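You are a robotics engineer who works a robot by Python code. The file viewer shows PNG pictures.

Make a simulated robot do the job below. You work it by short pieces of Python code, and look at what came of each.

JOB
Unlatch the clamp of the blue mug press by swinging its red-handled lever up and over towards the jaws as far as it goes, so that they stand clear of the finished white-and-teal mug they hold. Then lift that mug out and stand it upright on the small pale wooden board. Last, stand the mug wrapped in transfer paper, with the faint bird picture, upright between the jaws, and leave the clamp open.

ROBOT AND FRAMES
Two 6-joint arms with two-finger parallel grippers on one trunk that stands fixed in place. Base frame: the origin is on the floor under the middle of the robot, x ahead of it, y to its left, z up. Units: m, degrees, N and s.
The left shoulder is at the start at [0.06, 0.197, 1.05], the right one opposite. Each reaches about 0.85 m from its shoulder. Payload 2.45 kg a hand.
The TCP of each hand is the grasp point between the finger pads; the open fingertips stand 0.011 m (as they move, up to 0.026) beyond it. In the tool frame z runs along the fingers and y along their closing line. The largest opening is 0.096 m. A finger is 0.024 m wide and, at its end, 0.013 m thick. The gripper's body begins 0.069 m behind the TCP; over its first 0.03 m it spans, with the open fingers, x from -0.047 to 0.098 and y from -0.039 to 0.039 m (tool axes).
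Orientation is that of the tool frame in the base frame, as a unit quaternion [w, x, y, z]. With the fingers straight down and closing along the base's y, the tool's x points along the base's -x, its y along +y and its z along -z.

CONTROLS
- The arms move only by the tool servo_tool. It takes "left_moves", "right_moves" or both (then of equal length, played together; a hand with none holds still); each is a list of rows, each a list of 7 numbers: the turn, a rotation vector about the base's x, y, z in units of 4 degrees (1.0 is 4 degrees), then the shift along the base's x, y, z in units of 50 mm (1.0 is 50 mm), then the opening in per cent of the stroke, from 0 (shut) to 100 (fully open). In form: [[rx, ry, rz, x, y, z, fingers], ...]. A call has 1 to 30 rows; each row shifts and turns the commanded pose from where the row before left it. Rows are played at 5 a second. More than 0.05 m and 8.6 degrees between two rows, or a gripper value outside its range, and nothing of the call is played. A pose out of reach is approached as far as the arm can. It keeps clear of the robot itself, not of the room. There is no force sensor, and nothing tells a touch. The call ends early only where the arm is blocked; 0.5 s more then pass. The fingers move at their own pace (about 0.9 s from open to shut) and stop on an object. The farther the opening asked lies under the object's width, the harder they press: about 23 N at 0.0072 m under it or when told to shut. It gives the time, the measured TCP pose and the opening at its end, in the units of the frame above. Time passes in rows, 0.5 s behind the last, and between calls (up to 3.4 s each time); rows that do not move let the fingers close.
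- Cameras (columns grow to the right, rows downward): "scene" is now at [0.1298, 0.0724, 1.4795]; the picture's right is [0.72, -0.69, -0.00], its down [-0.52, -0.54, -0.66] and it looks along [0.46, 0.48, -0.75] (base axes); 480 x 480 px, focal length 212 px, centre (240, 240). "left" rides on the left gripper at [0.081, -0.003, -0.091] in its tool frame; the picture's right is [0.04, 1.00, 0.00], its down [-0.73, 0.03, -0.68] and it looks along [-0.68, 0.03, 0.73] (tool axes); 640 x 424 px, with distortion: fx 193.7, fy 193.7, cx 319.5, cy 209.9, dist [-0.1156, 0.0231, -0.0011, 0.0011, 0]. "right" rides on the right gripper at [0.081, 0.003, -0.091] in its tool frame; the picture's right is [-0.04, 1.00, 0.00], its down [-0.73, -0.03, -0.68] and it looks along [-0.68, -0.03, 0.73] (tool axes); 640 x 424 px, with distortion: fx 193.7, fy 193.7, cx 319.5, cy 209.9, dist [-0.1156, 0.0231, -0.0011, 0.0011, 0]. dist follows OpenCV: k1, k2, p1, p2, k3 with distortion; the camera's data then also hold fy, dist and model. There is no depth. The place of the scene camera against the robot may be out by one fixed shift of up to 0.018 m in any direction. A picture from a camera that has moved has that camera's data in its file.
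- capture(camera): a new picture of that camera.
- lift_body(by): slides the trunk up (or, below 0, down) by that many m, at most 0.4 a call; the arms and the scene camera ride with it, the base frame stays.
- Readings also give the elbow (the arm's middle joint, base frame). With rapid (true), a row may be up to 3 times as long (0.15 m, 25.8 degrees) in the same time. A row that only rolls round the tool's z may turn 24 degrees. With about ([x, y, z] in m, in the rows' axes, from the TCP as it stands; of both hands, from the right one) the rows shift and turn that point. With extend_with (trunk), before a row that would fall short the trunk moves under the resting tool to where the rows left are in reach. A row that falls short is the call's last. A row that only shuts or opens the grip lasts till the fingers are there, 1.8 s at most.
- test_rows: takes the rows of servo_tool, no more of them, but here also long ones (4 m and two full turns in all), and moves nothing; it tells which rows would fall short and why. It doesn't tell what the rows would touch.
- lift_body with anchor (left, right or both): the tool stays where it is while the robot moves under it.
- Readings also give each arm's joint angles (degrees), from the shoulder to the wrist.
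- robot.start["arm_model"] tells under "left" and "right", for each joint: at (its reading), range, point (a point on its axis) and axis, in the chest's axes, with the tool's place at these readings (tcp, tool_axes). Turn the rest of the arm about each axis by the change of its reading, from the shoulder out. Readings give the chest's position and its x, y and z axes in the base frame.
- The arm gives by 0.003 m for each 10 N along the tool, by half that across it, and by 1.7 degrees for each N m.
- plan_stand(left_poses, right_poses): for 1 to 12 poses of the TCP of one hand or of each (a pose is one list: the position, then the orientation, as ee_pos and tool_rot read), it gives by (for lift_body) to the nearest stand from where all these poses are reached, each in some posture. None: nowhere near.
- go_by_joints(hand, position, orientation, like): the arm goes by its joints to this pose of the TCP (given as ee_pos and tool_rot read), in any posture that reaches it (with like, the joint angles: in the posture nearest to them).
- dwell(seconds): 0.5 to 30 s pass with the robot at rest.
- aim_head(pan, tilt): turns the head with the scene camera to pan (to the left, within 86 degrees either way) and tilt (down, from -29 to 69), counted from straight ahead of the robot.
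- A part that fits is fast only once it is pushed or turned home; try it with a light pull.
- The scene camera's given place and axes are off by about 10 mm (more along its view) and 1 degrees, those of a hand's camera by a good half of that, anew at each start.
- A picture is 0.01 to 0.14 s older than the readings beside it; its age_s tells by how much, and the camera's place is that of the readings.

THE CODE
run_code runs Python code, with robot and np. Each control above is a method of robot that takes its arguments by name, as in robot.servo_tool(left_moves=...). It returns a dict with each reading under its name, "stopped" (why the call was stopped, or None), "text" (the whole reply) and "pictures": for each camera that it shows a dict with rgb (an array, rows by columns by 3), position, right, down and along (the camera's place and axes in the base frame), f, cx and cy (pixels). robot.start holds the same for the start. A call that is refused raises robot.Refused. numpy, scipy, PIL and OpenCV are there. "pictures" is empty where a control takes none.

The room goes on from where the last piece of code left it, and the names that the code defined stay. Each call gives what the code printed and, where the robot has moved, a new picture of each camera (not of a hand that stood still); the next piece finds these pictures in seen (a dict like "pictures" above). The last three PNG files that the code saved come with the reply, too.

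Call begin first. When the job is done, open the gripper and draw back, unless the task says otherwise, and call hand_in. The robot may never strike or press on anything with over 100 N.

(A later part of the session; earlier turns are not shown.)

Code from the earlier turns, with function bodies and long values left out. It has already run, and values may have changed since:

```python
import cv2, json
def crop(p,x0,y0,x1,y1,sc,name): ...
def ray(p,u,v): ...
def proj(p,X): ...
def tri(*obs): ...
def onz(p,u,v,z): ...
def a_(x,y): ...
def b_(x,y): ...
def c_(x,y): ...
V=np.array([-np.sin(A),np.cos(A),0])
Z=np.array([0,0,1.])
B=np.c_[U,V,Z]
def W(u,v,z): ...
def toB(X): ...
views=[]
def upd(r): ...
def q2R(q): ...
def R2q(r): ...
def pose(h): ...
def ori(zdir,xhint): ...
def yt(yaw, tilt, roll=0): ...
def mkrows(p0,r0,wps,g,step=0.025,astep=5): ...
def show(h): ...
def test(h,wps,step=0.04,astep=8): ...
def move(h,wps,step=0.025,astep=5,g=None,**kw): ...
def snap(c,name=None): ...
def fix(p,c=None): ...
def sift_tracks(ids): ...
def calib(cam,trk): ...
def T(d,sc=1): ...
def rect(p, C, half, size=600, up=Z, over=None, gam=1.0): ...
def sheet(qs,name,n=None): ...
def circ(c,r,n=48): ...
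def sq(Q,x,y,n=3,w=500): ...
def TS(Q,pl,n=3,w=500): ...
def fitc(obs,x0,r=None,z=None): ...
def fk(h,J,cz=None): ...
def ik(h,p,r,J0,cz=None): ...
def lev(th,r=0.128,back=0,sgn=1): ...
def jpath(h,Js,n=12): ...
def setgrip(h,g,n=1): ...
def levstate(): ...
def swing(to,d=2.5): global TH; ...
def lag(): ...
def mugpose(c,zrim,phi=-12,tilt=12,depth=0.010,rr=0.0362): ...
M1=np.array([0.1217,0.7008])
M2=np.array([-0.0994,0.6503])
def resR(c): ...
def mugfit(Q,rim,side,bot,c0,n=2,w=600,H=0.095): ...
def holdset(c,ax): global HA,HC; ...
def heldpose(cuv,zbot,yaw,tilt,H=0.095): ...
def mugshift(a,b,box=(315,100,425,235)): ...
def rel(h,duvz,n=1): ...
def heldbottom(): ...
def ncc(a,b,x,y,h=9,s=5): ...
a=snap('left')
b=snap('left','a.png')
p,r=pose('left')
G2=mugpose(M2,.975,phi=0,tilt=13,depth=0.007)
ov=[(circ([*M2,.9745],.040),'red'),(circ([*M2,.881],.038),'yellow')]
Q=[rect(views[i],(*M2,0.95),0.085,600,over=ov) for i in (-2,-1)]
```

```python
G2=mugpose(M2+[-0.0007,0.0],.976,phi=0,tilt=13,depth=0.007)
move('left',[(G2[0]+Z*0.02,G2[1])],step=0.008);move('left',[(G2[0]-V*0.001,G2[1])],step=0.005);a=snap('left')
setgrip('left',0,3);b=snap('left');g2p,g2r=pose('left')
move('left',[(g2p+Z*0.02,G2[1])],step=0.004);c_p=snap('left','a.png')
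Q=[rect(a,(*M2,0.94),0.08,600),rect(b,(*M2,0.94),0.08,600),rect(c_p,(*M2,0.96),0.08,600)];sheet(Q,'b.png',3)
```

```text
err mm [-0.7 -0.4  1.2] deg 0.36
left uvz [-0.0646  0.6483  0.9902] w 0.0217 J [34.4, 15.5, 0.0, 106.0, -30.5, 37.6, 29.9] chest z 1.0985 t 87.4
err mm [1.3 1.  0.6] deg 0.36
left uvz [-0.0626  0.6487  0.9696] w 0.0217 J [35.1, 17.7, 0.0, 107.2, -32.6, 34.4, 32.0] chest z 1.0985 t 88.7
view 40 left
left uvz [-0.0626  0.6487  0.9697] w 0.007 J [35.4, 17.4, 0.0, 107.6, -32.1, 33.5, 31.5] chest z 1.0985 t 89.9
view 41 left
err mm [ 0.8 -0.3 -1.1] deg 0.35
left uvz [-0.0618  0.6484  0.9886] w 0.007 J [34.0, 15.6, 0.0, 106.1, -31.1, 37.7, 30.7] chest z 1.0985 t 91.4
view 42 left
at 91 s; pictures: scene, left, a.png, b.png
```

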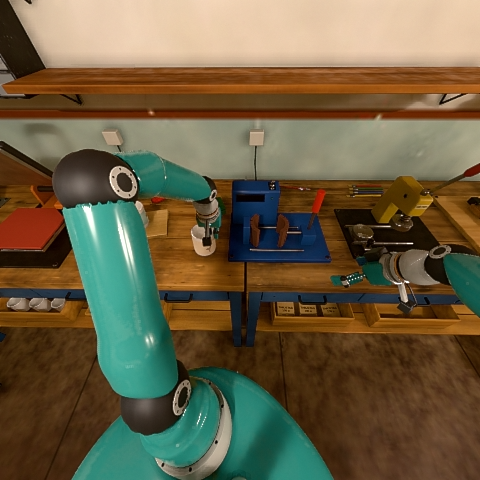

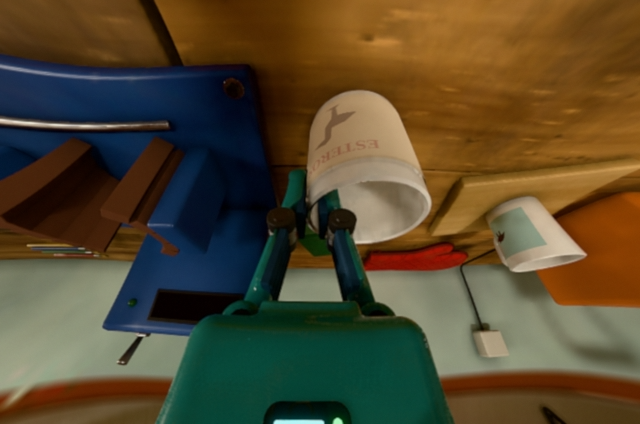

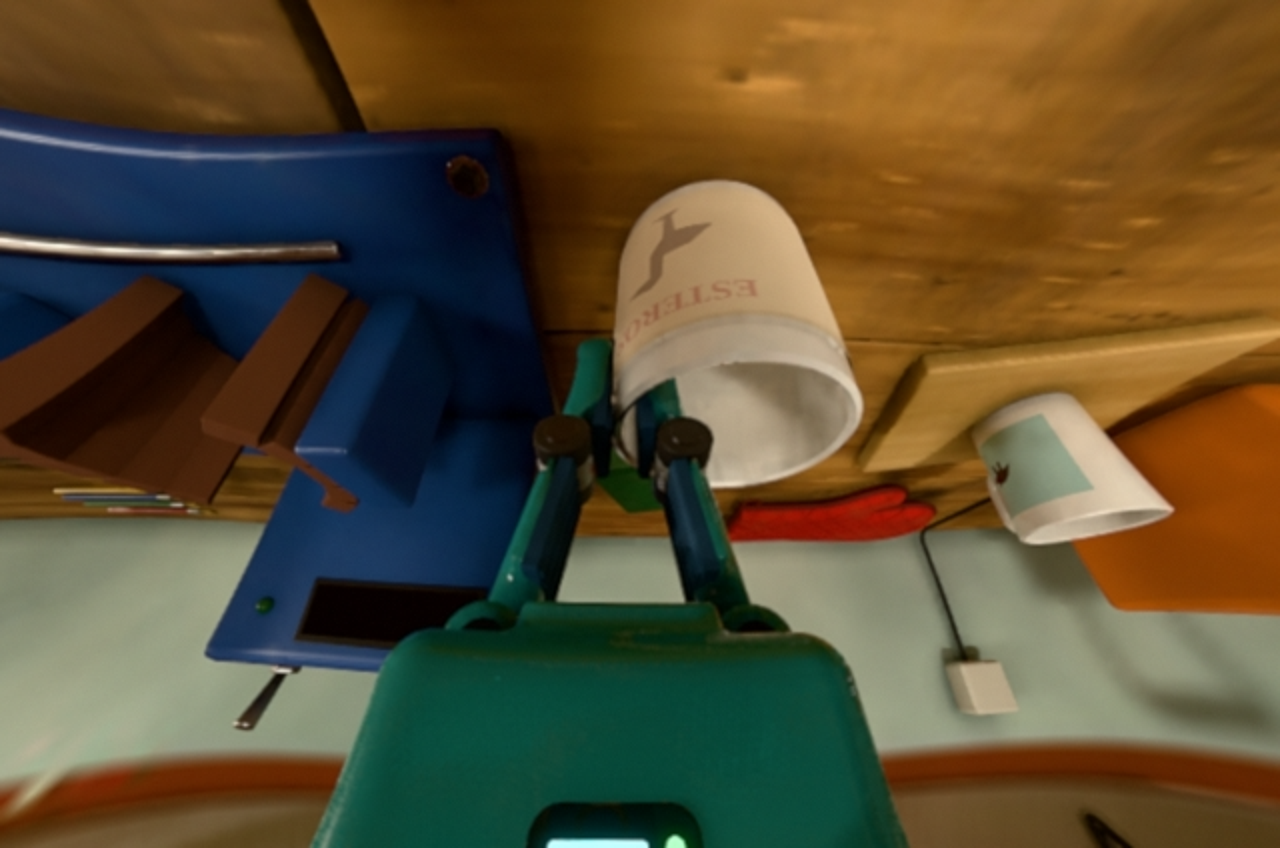

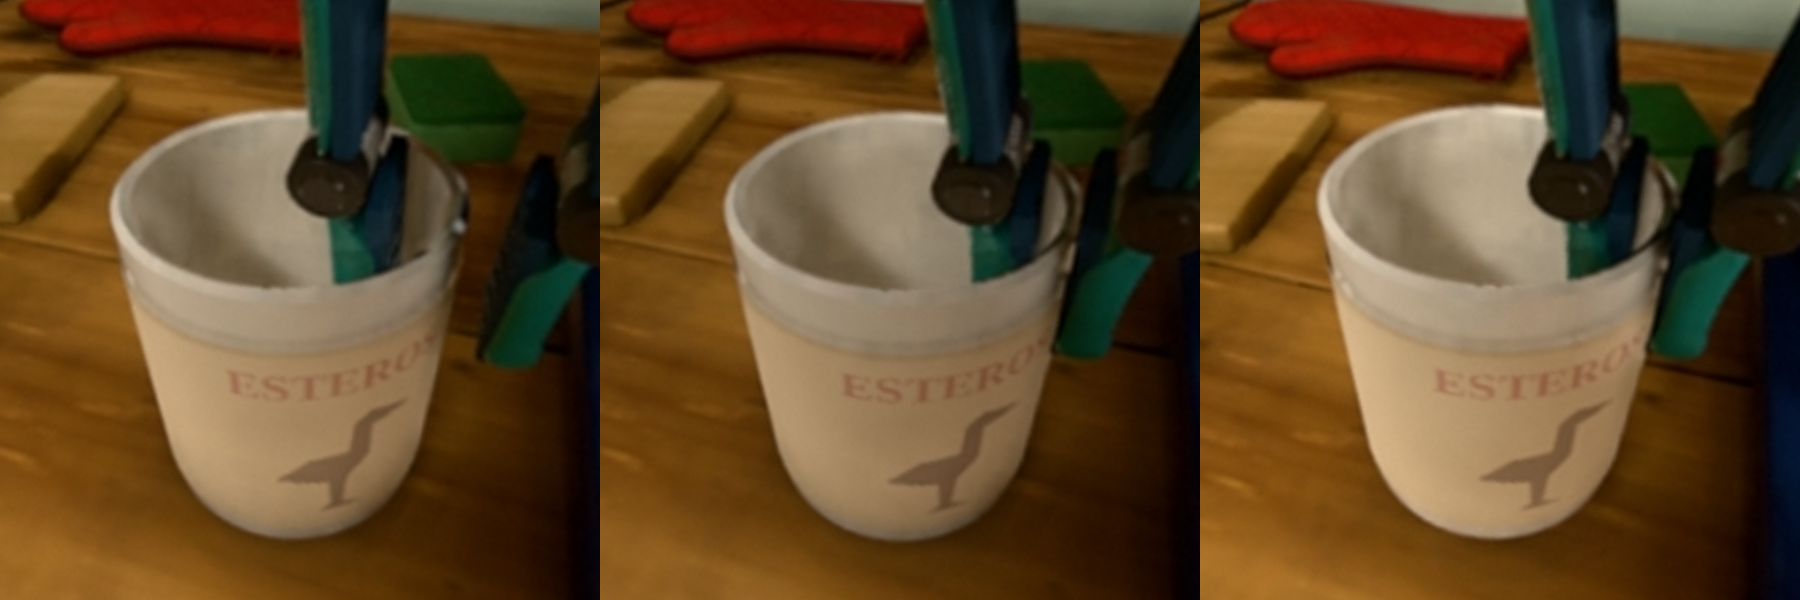

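```python
c0,ax0,_=mugfit(Q,[(110,208),(290,108),(180,127),(467,205),(285,300),(180,283),(400,282)],[(150,370),(170,450),(430,380),(417,450)],[(295,542),(230,520),(365,518)],[*M2,.975])
c1,ax1,_=mugfit(Q,[(1317,205),(1500,103),(1390,122),(1675,200),(1495,298),(1390,281),(1610,279)],[(1356,370),(1377,450),(1640,380),(1626,450)],[(1500,541),(1437,520),(1570,517)],[*M2,.995])
cc=np.array([M2[0]-.0005,M2[1],.9755])+c1-c0;aa=Z+ax1-ax0;aa/=np.linalg.norm(aa);print(cc,aa)
holdset(cc,aa);print(heldbottom())
wp=[heldpose((-0.099,0.648),1.03,45,13),heldpose((0.0,0.66),1.03,45,13),heldpose((0.135,0.68),1.03,45,13),heldpose((0.135,0.694),1.005,45,13)]
test('left',wp)
```

```text
rim c [-0.1015  0.6497  0.9763] axis [-0.0043  0.0032  1.    ] tilt [-0.1822 -0.2455] bottom [-0.1011  0.6494  0.8813] res [ 3. -1. -2.  5.  1. -0. -2. -4.  2. -1. -1.  1. -2.  1.]
rim c [-0.0996  0.6497  0.9977] axis [-0.0085 -0.      1.    ] tilt [ 0.0009 -0.4888] bottom [-0.0988  0.6497  0.9027] res [ 4. -2. -2.  8.  0. -0. -1. -4.  1.  0.  0.  1. -1.  3.]
[-0.098   0.6502  0.997 ] [-0.0042 -0.0032  1.    ]
in tool [-0.0036  0.0362 -0.0076] [-0.2184  0.0093 -0.9758]
[-0.0976  0.6505  0.902 ]
every row is in reach
at 91 s; pictures: scene
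```

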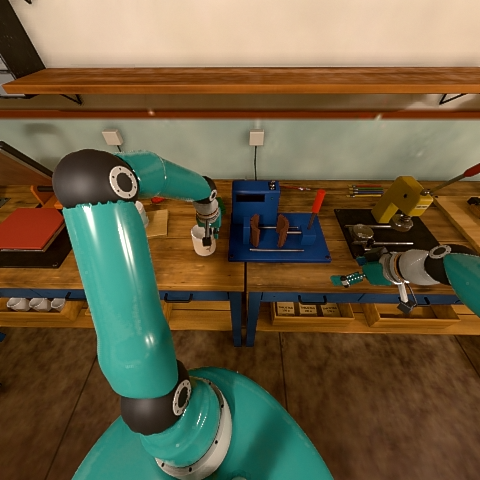

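```python
move('left',wp,step=0.015,astep=3);a=snap('left','a.png');b=snap('right');hb=heldbottom();print(hb)
print([ncc(c_p,a,x,y) for x,y in [(335,122),(372,144),(420,205)]])
ov=[(circ(hb+[0,0,.094],.040),'red'),(circ(hb,.038),'yellow'),(circ([hb[0],hb[1],.989],.040),'cyan')]
Q=[rect(v,(0.135,0.70,1.01),0.12,700,over=ov,gam=.8) for v in (a,b)];sheet(Q,'b.png',2)
```

```text
err mm [-0.9 -0.6  0.8] deg 0.2
left uvz [0.1703 0.6916 1.0923] w 0.007 J [6.2, 37.4, 0.0, 59.9, -29.5, 72.0, 43.8] chest z 1.0985 t 97.6
view 43 left
view 44 right
[0.1339 0.6935 1.0059]
[(np.float64(0.25), np.float64(0.0)), (np.float64(0.0), np.float64(0.0)), (np.float64(-4.25), np.float64(5.0))]
at 98 s; pictures: scene, left, a.png, b.png
```

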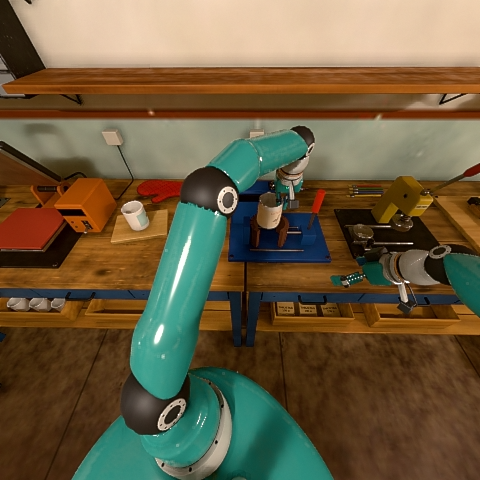

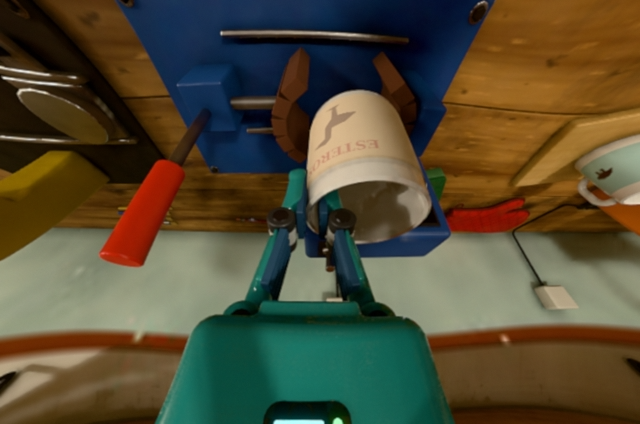

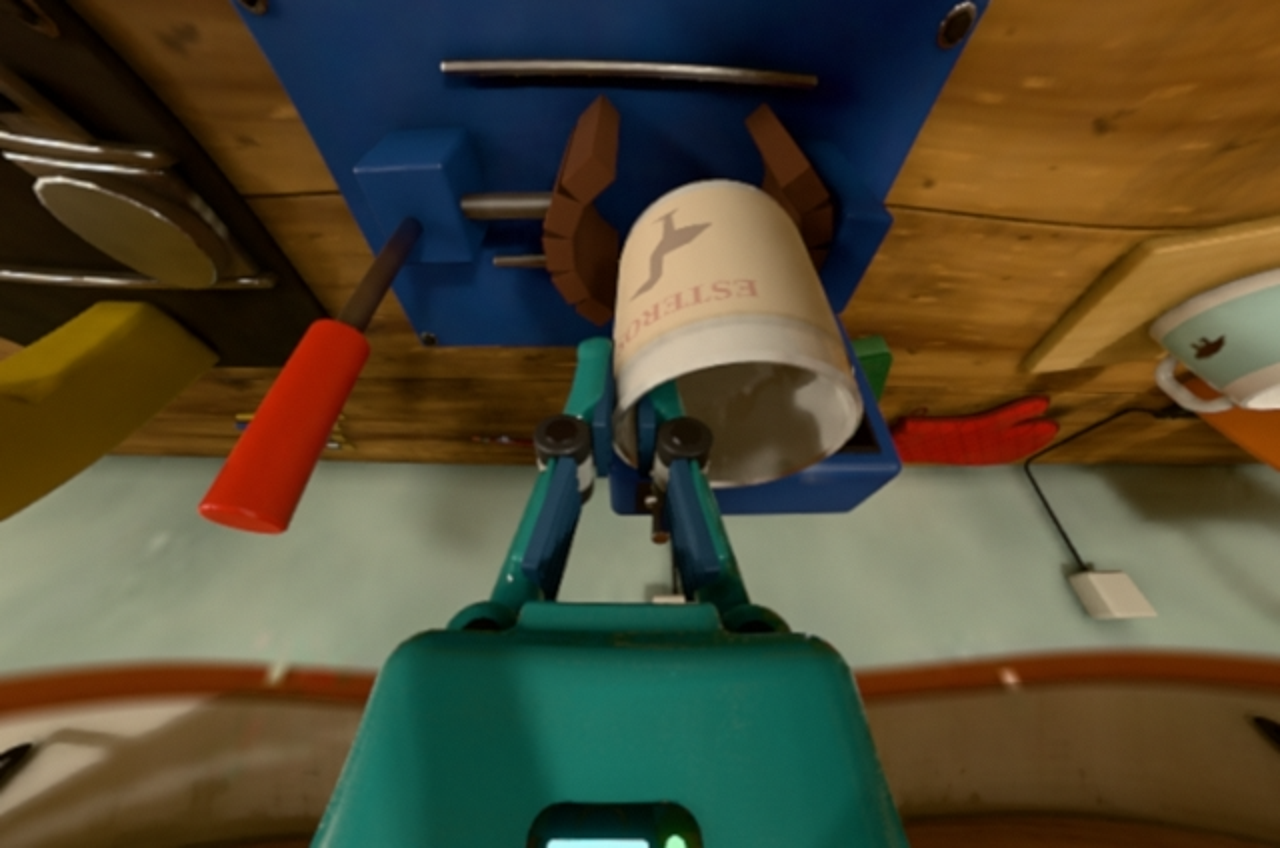

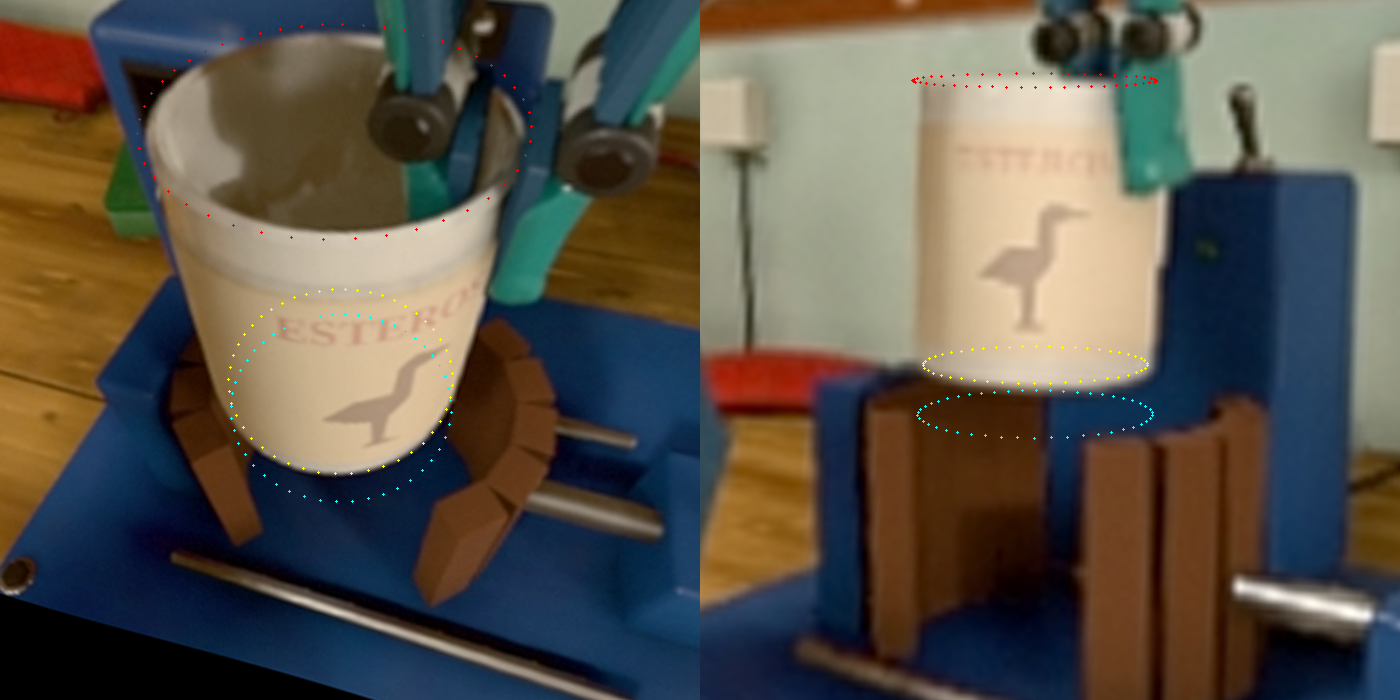

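```python
move('left',[heldpose((0.134,0.696),0.975,45,13),heldpose((0.132,0.698),0.945,45,13)],step=0.006)
print([ncc(c_p,snap('left'),x,y) for x,y in [(335,122),(372,144)]])
move('left',[heldpose((0.127,0.6995),0.93,45,13),heldpose((0.126,0.6998),0.909,45,13)],step=0.004)
a=snap('left','a.png');b=snap('right');hb=heldbottom();print(hb,[ncc(c_p,a,x,y) for x,y in [(335,122),(372,144)]])
Q=[rect(v,(0.135,0.70,.96),0.09,700,gam=.8) for v in (a,b)];sheet(Q,'b.png',2)
```

```text
err mm [ 0.3  0.2 -0.1] deg 0.15
left uvz [0.1684 0.6964 1.0314] w 0.007 J [8.9, 39.5, 0.0, 67.0, -30.8, 62.7, 46.2] chest z 1.0985 t 100.4
view 45 left
view 46 left
[(np.float64(1.25), np.float64(-1.0)), (np.float64(0.0), np.float64(0.0))]
err mm [-0.5  1.2  0.7] deg 0.15
left uvz [0.1617 0.6991 0.9962] w 0.007 J [10.9, 40.8, 0.0, 71.0, -32.1, 57.2, 47.6] chest z 1.0985 t 103.1
view 47 left
view 48 right
[0.1255 0.7009 0.9097] [(np.float64(0.5), np.float64(-0.5)), (np.float64(0.0), np.float64(0.0))]
at 103 s; pictures: scene, left, a.png, b.png
```

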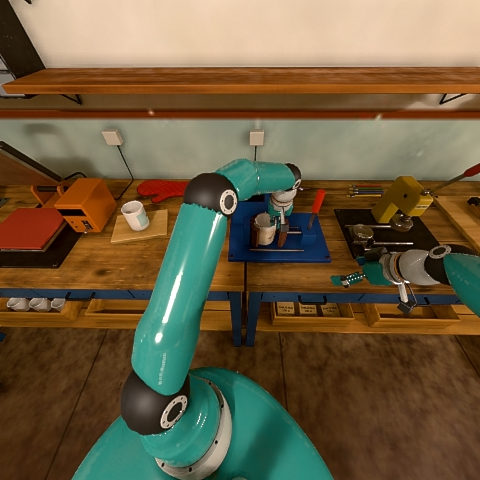

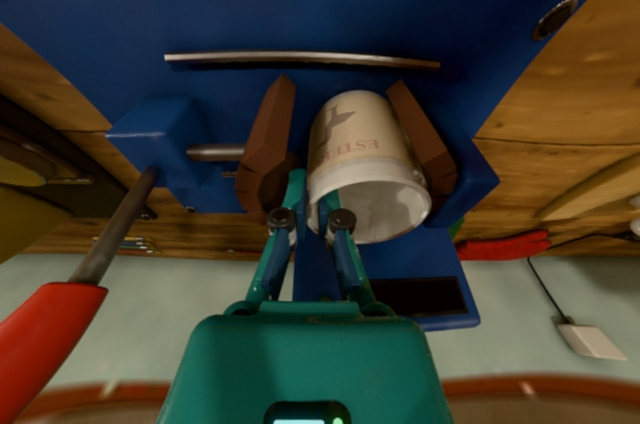

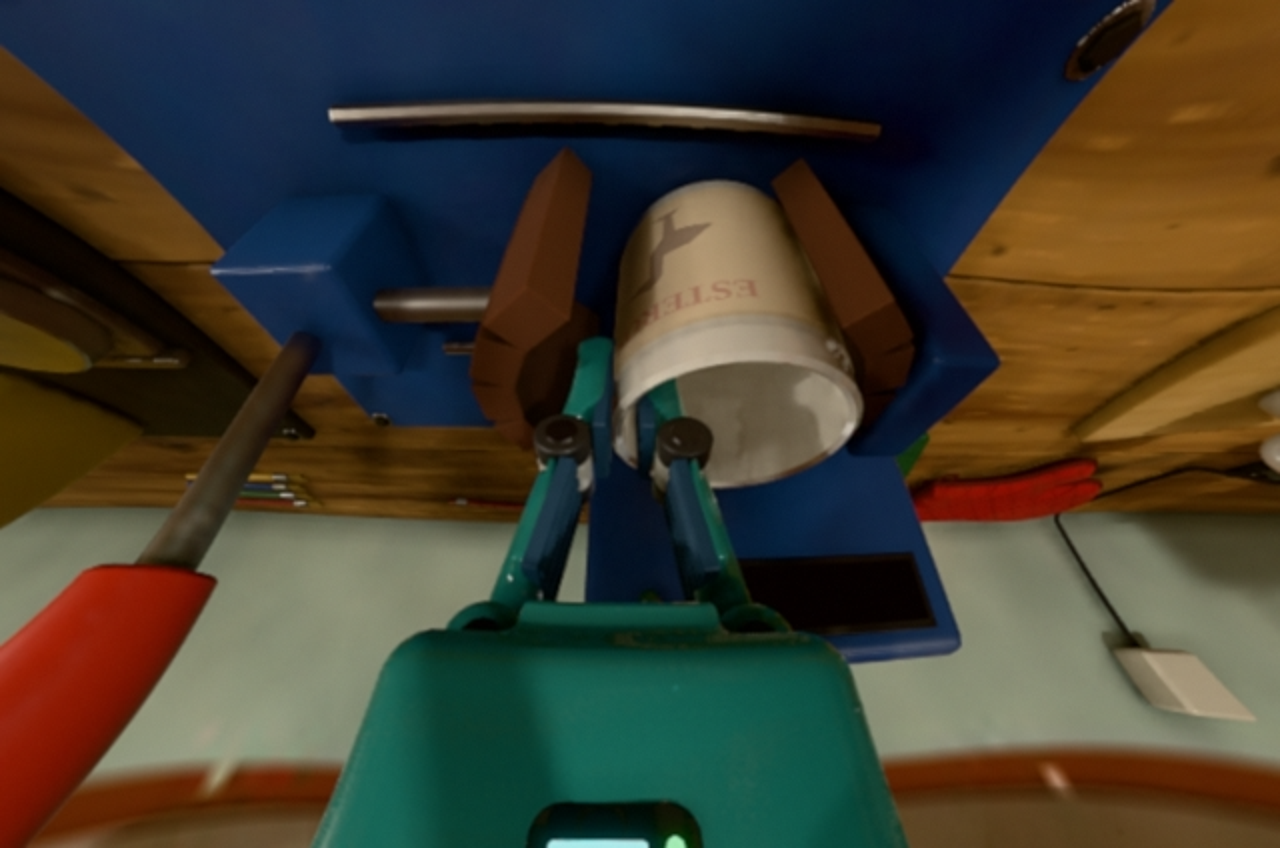

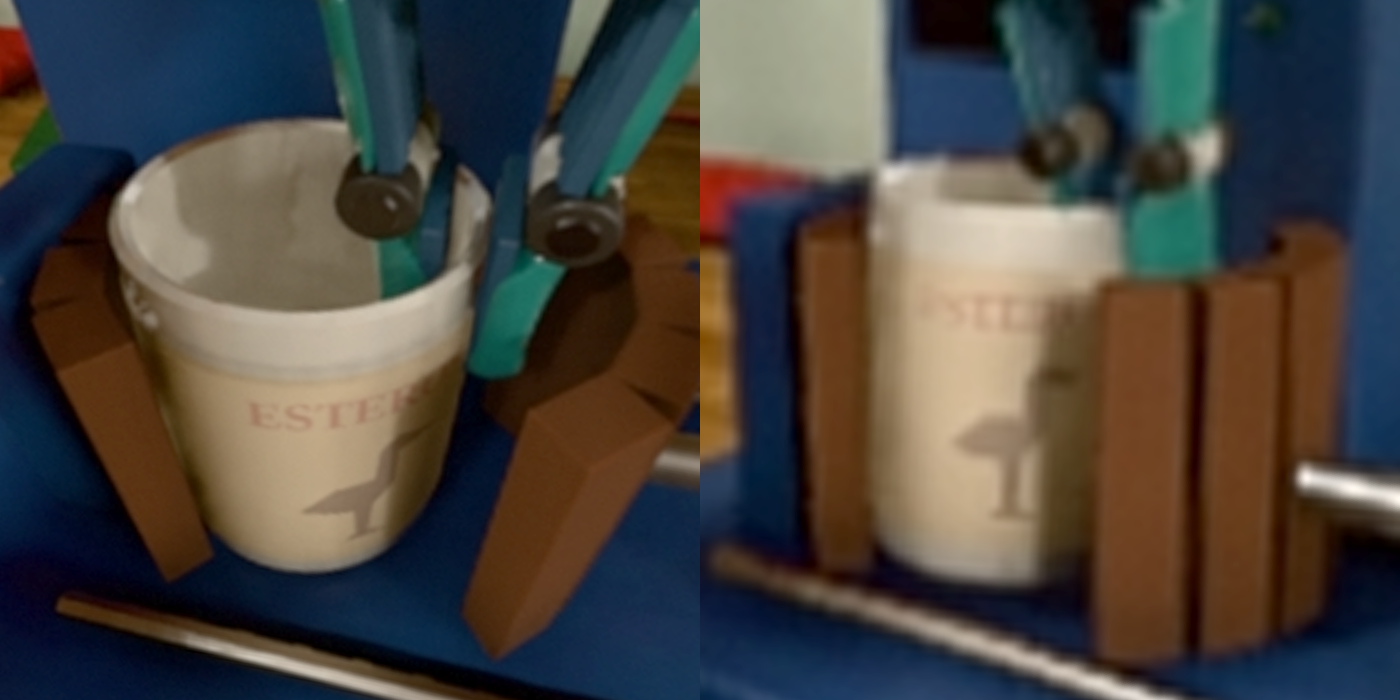

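```python
rel('left',(0,-0.0005,-0.004),2);z0=heldbottom()[2];cmd=z0;print(heldbottom())
for i in range(7):
    rel('left',(0,0,-0.002));cmd-=0.002;hb=heldbottom();print(round(cmd,4),hb)
    if hb[2]-cmd>0.0022: break
a=snap('left');print([ncc(c_p,a,x,y) for x,y in [(335,122),(372,144)]])
```

```text
[0.1256 0.6984 0.9042]
0.9022 [0.1253 0.6988 0.9035]
0.9002 [0.1253 0.6987 0.9031]
view 49 left
[(np.float64(0.25), np.float64(-0.25)), (np.float64(-0.25), np.float64(0.0))]
at 105 s; pictures: scene, left
```

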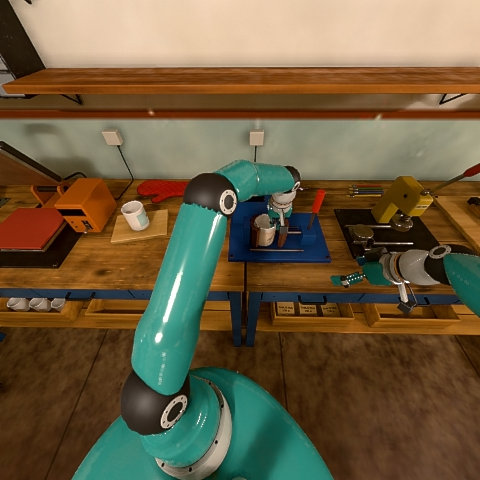

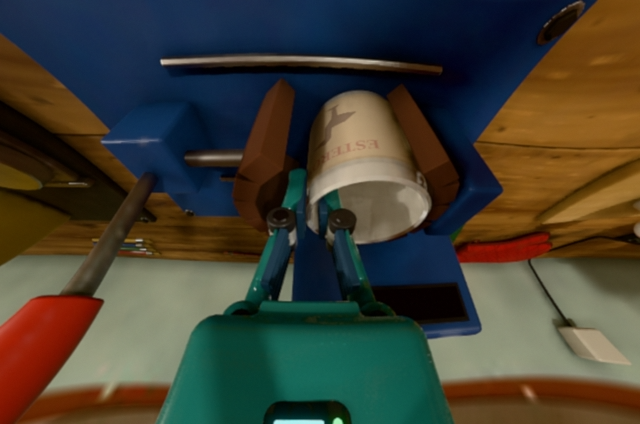

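```python
rel('left',(0,0,0.0015))
setgrip('left',19,3);b=snap('left');print([ncc(a,b,x,y) for x,y in [(335,122),(372,144)]])
p,r=pose('left')
move('left',[(p+Z*0.045,r)],step=0.006)
move('left',[(W(0.14,0.68,1.11),yt(45,8))],step=0.015);a=snap('left','a.png');b=snap('right')
ov=[(circ([*M1,.9945],.040),'red')]
Q=[rect(a,(0.135,0.70,.96),0.10,700,gam=.8,over=ov),rect(b,(0.19,0.70,1.0),0.17,700,gam=.8)];sheet(Q,'b.png',2)
```

```text
left uvz [0.1615 0.6975 0.9902] w 0.0187 J [11.1, 40.8, 0.0, 72.2, -32.5, 56.0, 48.1] chest z 1.0985 t 106.7
view 50 left
[(np.float64(-1.5), np.float64(-0.25)), (np.float64(-0.5), np.float64(-1.75))]
err mm [ 0.4 -0.9 -1.4] deg 0.0
left uvz [0.1619 0.6966 1.0338] w 0.0187 J [9.4, 38.5, 0.0, 68.1, -30.7, 62.4, 45.7] chest z 1.0985 t 108.8
err mm [-0.3  1.5  0.5] deg 0.27
left uvz [0.1397 0.6815 1.1105] w 0.0187 J [8.5, 34.2, 0.0, 59.5, -25.2, 77.6, 39.3] chest z 1.0985 t 111.0
view 51 left
view 52 right
at 111 s; pictures: scene, left, a.png, b.png
```

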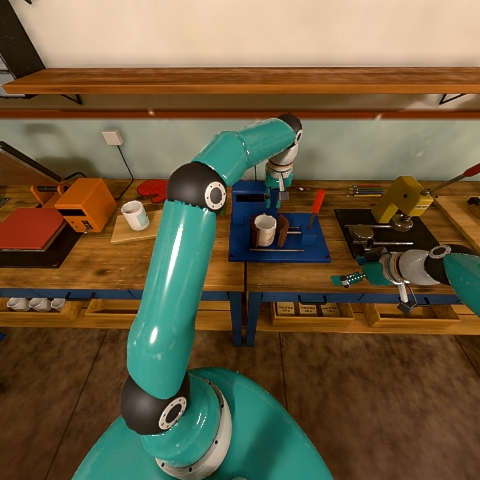

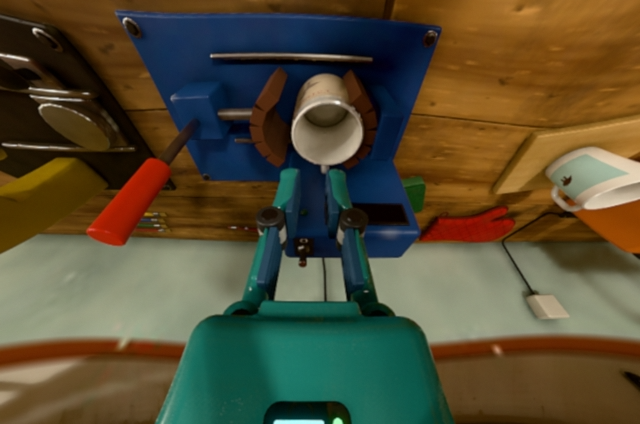

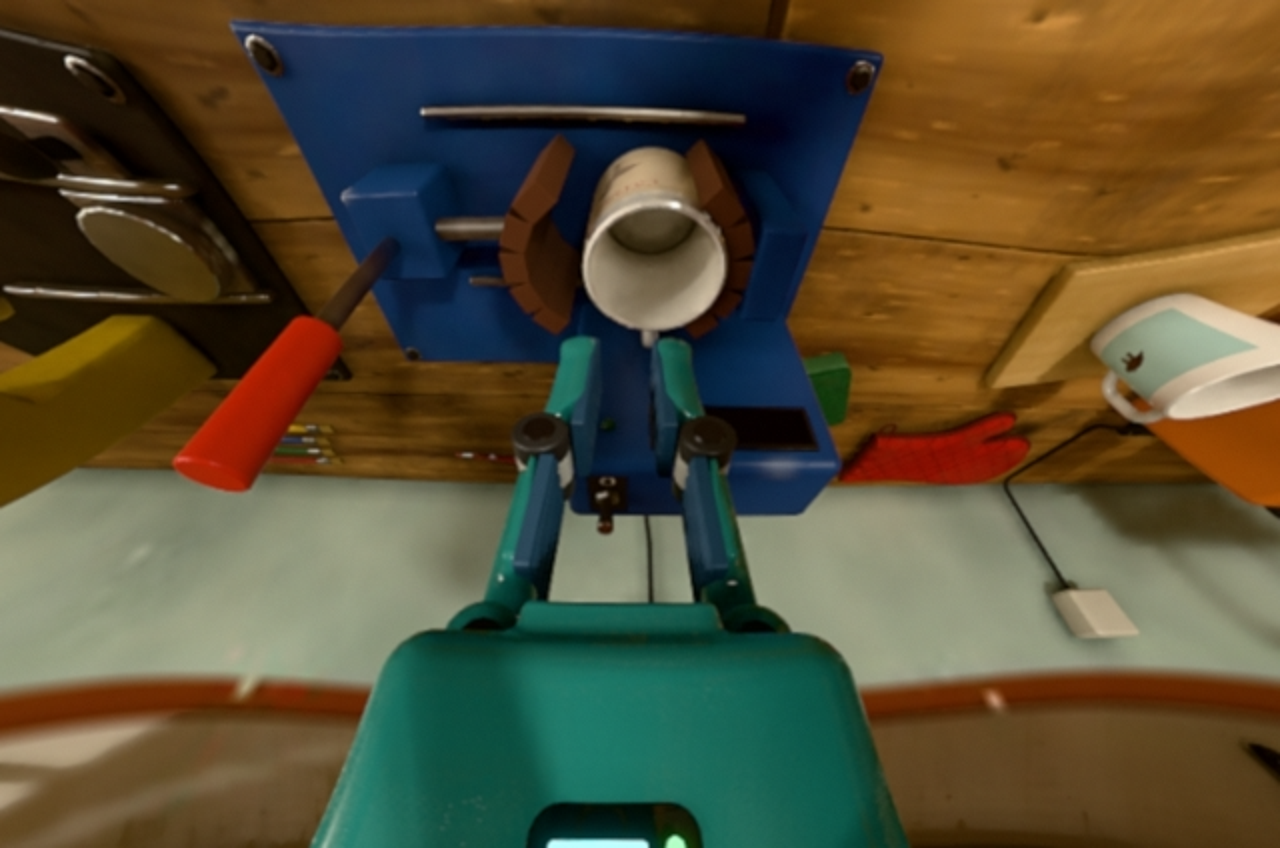

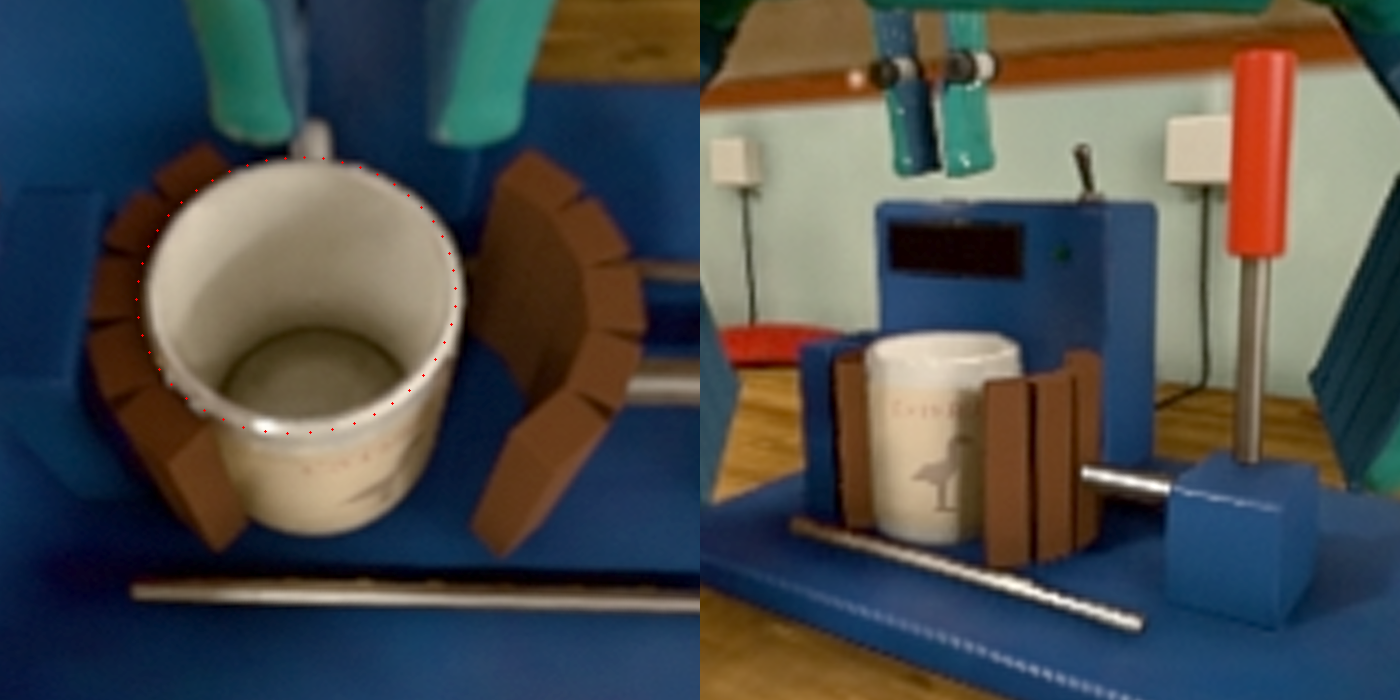

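```python
print('lever top / jaw shift since opening, px',[tuple(map(float,ncc(views[18],views[52],x,y,h=7))) for x,y in [(264,280),(264,238),(300,186)]])
move('left',[(W(0.08,0.58,1.18),yt(45,8))],step=0.025)
move('left',[(W(-0.10,0.50,1.23),yt(45,5))],step=0.025,g=100)
move('right',[(W(0.38,0.38,1.16),yt(72,25)),(W(0.42,0.26,1.22),yt(62,12))],step=0.025)
upd(robot.dwell(seconds=3))
a=snap('left','a.png');b=snap('right')
sheet([rect(a,(-0.39,0.775,.94),0.16,600),rect(a,(0.17,0.70,.98),0.2,600,gam=.8),rect(b,(0.2,0.70,1.0),0.2,600,gam=.8)],'b.png',3)
```

```text
lever top / jaw shift since opening, px [(0.0, 0.0), (0.0, 0.0), (0.0, 0.0)]
err mm [-1.2 -2.4  0. ] deg 0.63
left uvz [0.0788 0.5776 1.18  ] w 0.0187 J [3.4, 10.1, 0.0, 86.0, -25.8, 76.9, 45.1] chest z 1.0989 t 112.7
err mm [ 0.4  1.4 -1.1] deg 0.32
left uvz [-0.0996  0.5014  1.2289] w 0.0957 J [20.9, -15.1, 0.0, 97.7, -20.7, 85.4, 22.9] chest z 1.0989 t 115.1
err mm [-0.5 -1.7  3.7] deg 0.68
right uvz [0.4195 0.2583 1.2237] w 0.0959 J [-21.6, 18.3, 0.0, 78.8, -11.1, 80.8, -40.4] chest z 1.0989 t 118.0
view 53 left
view 54 right
at 121 s; pictures: scene, right, left, a.png, b.png
```

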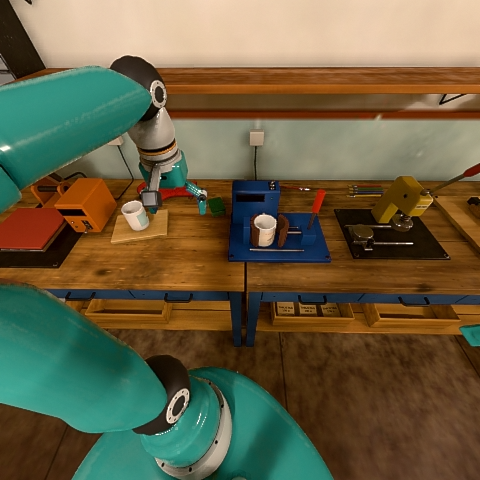

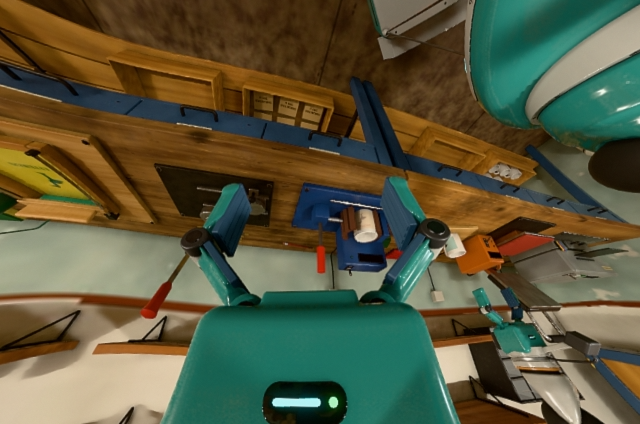

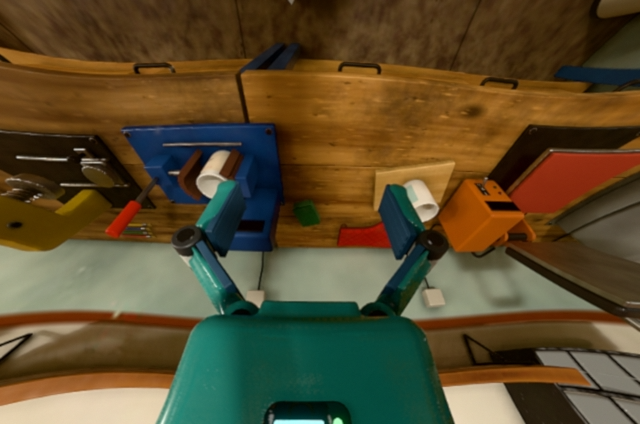

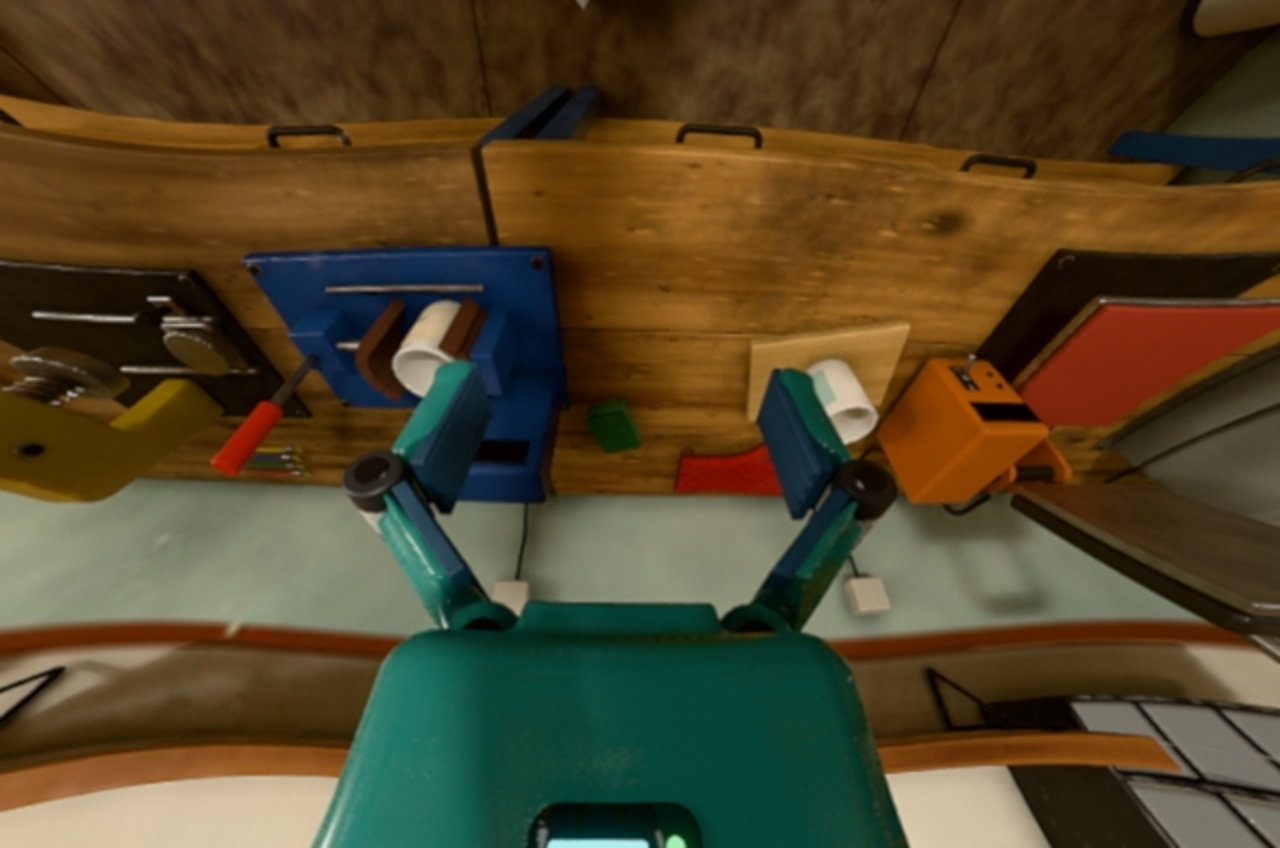

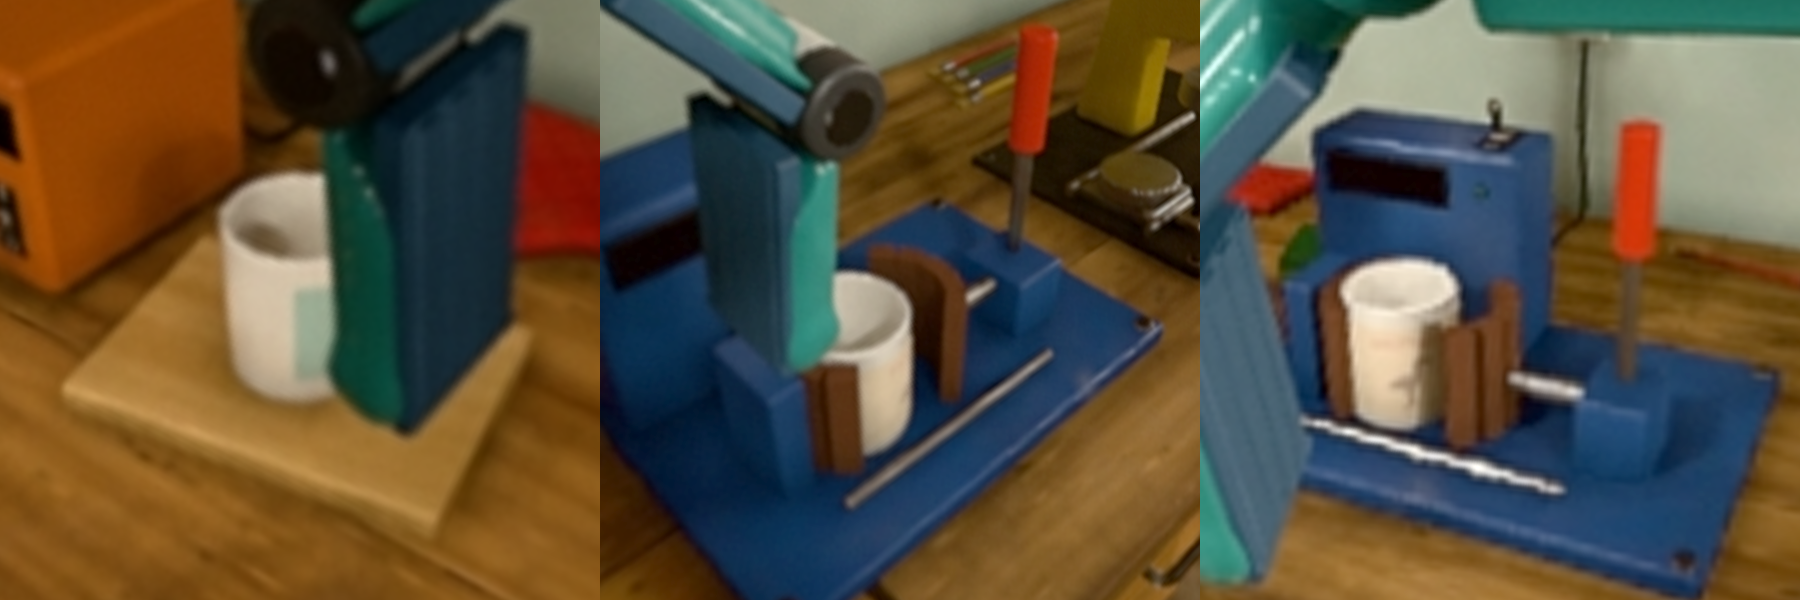

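Request:
hand_in()

```text
Handed in.
```

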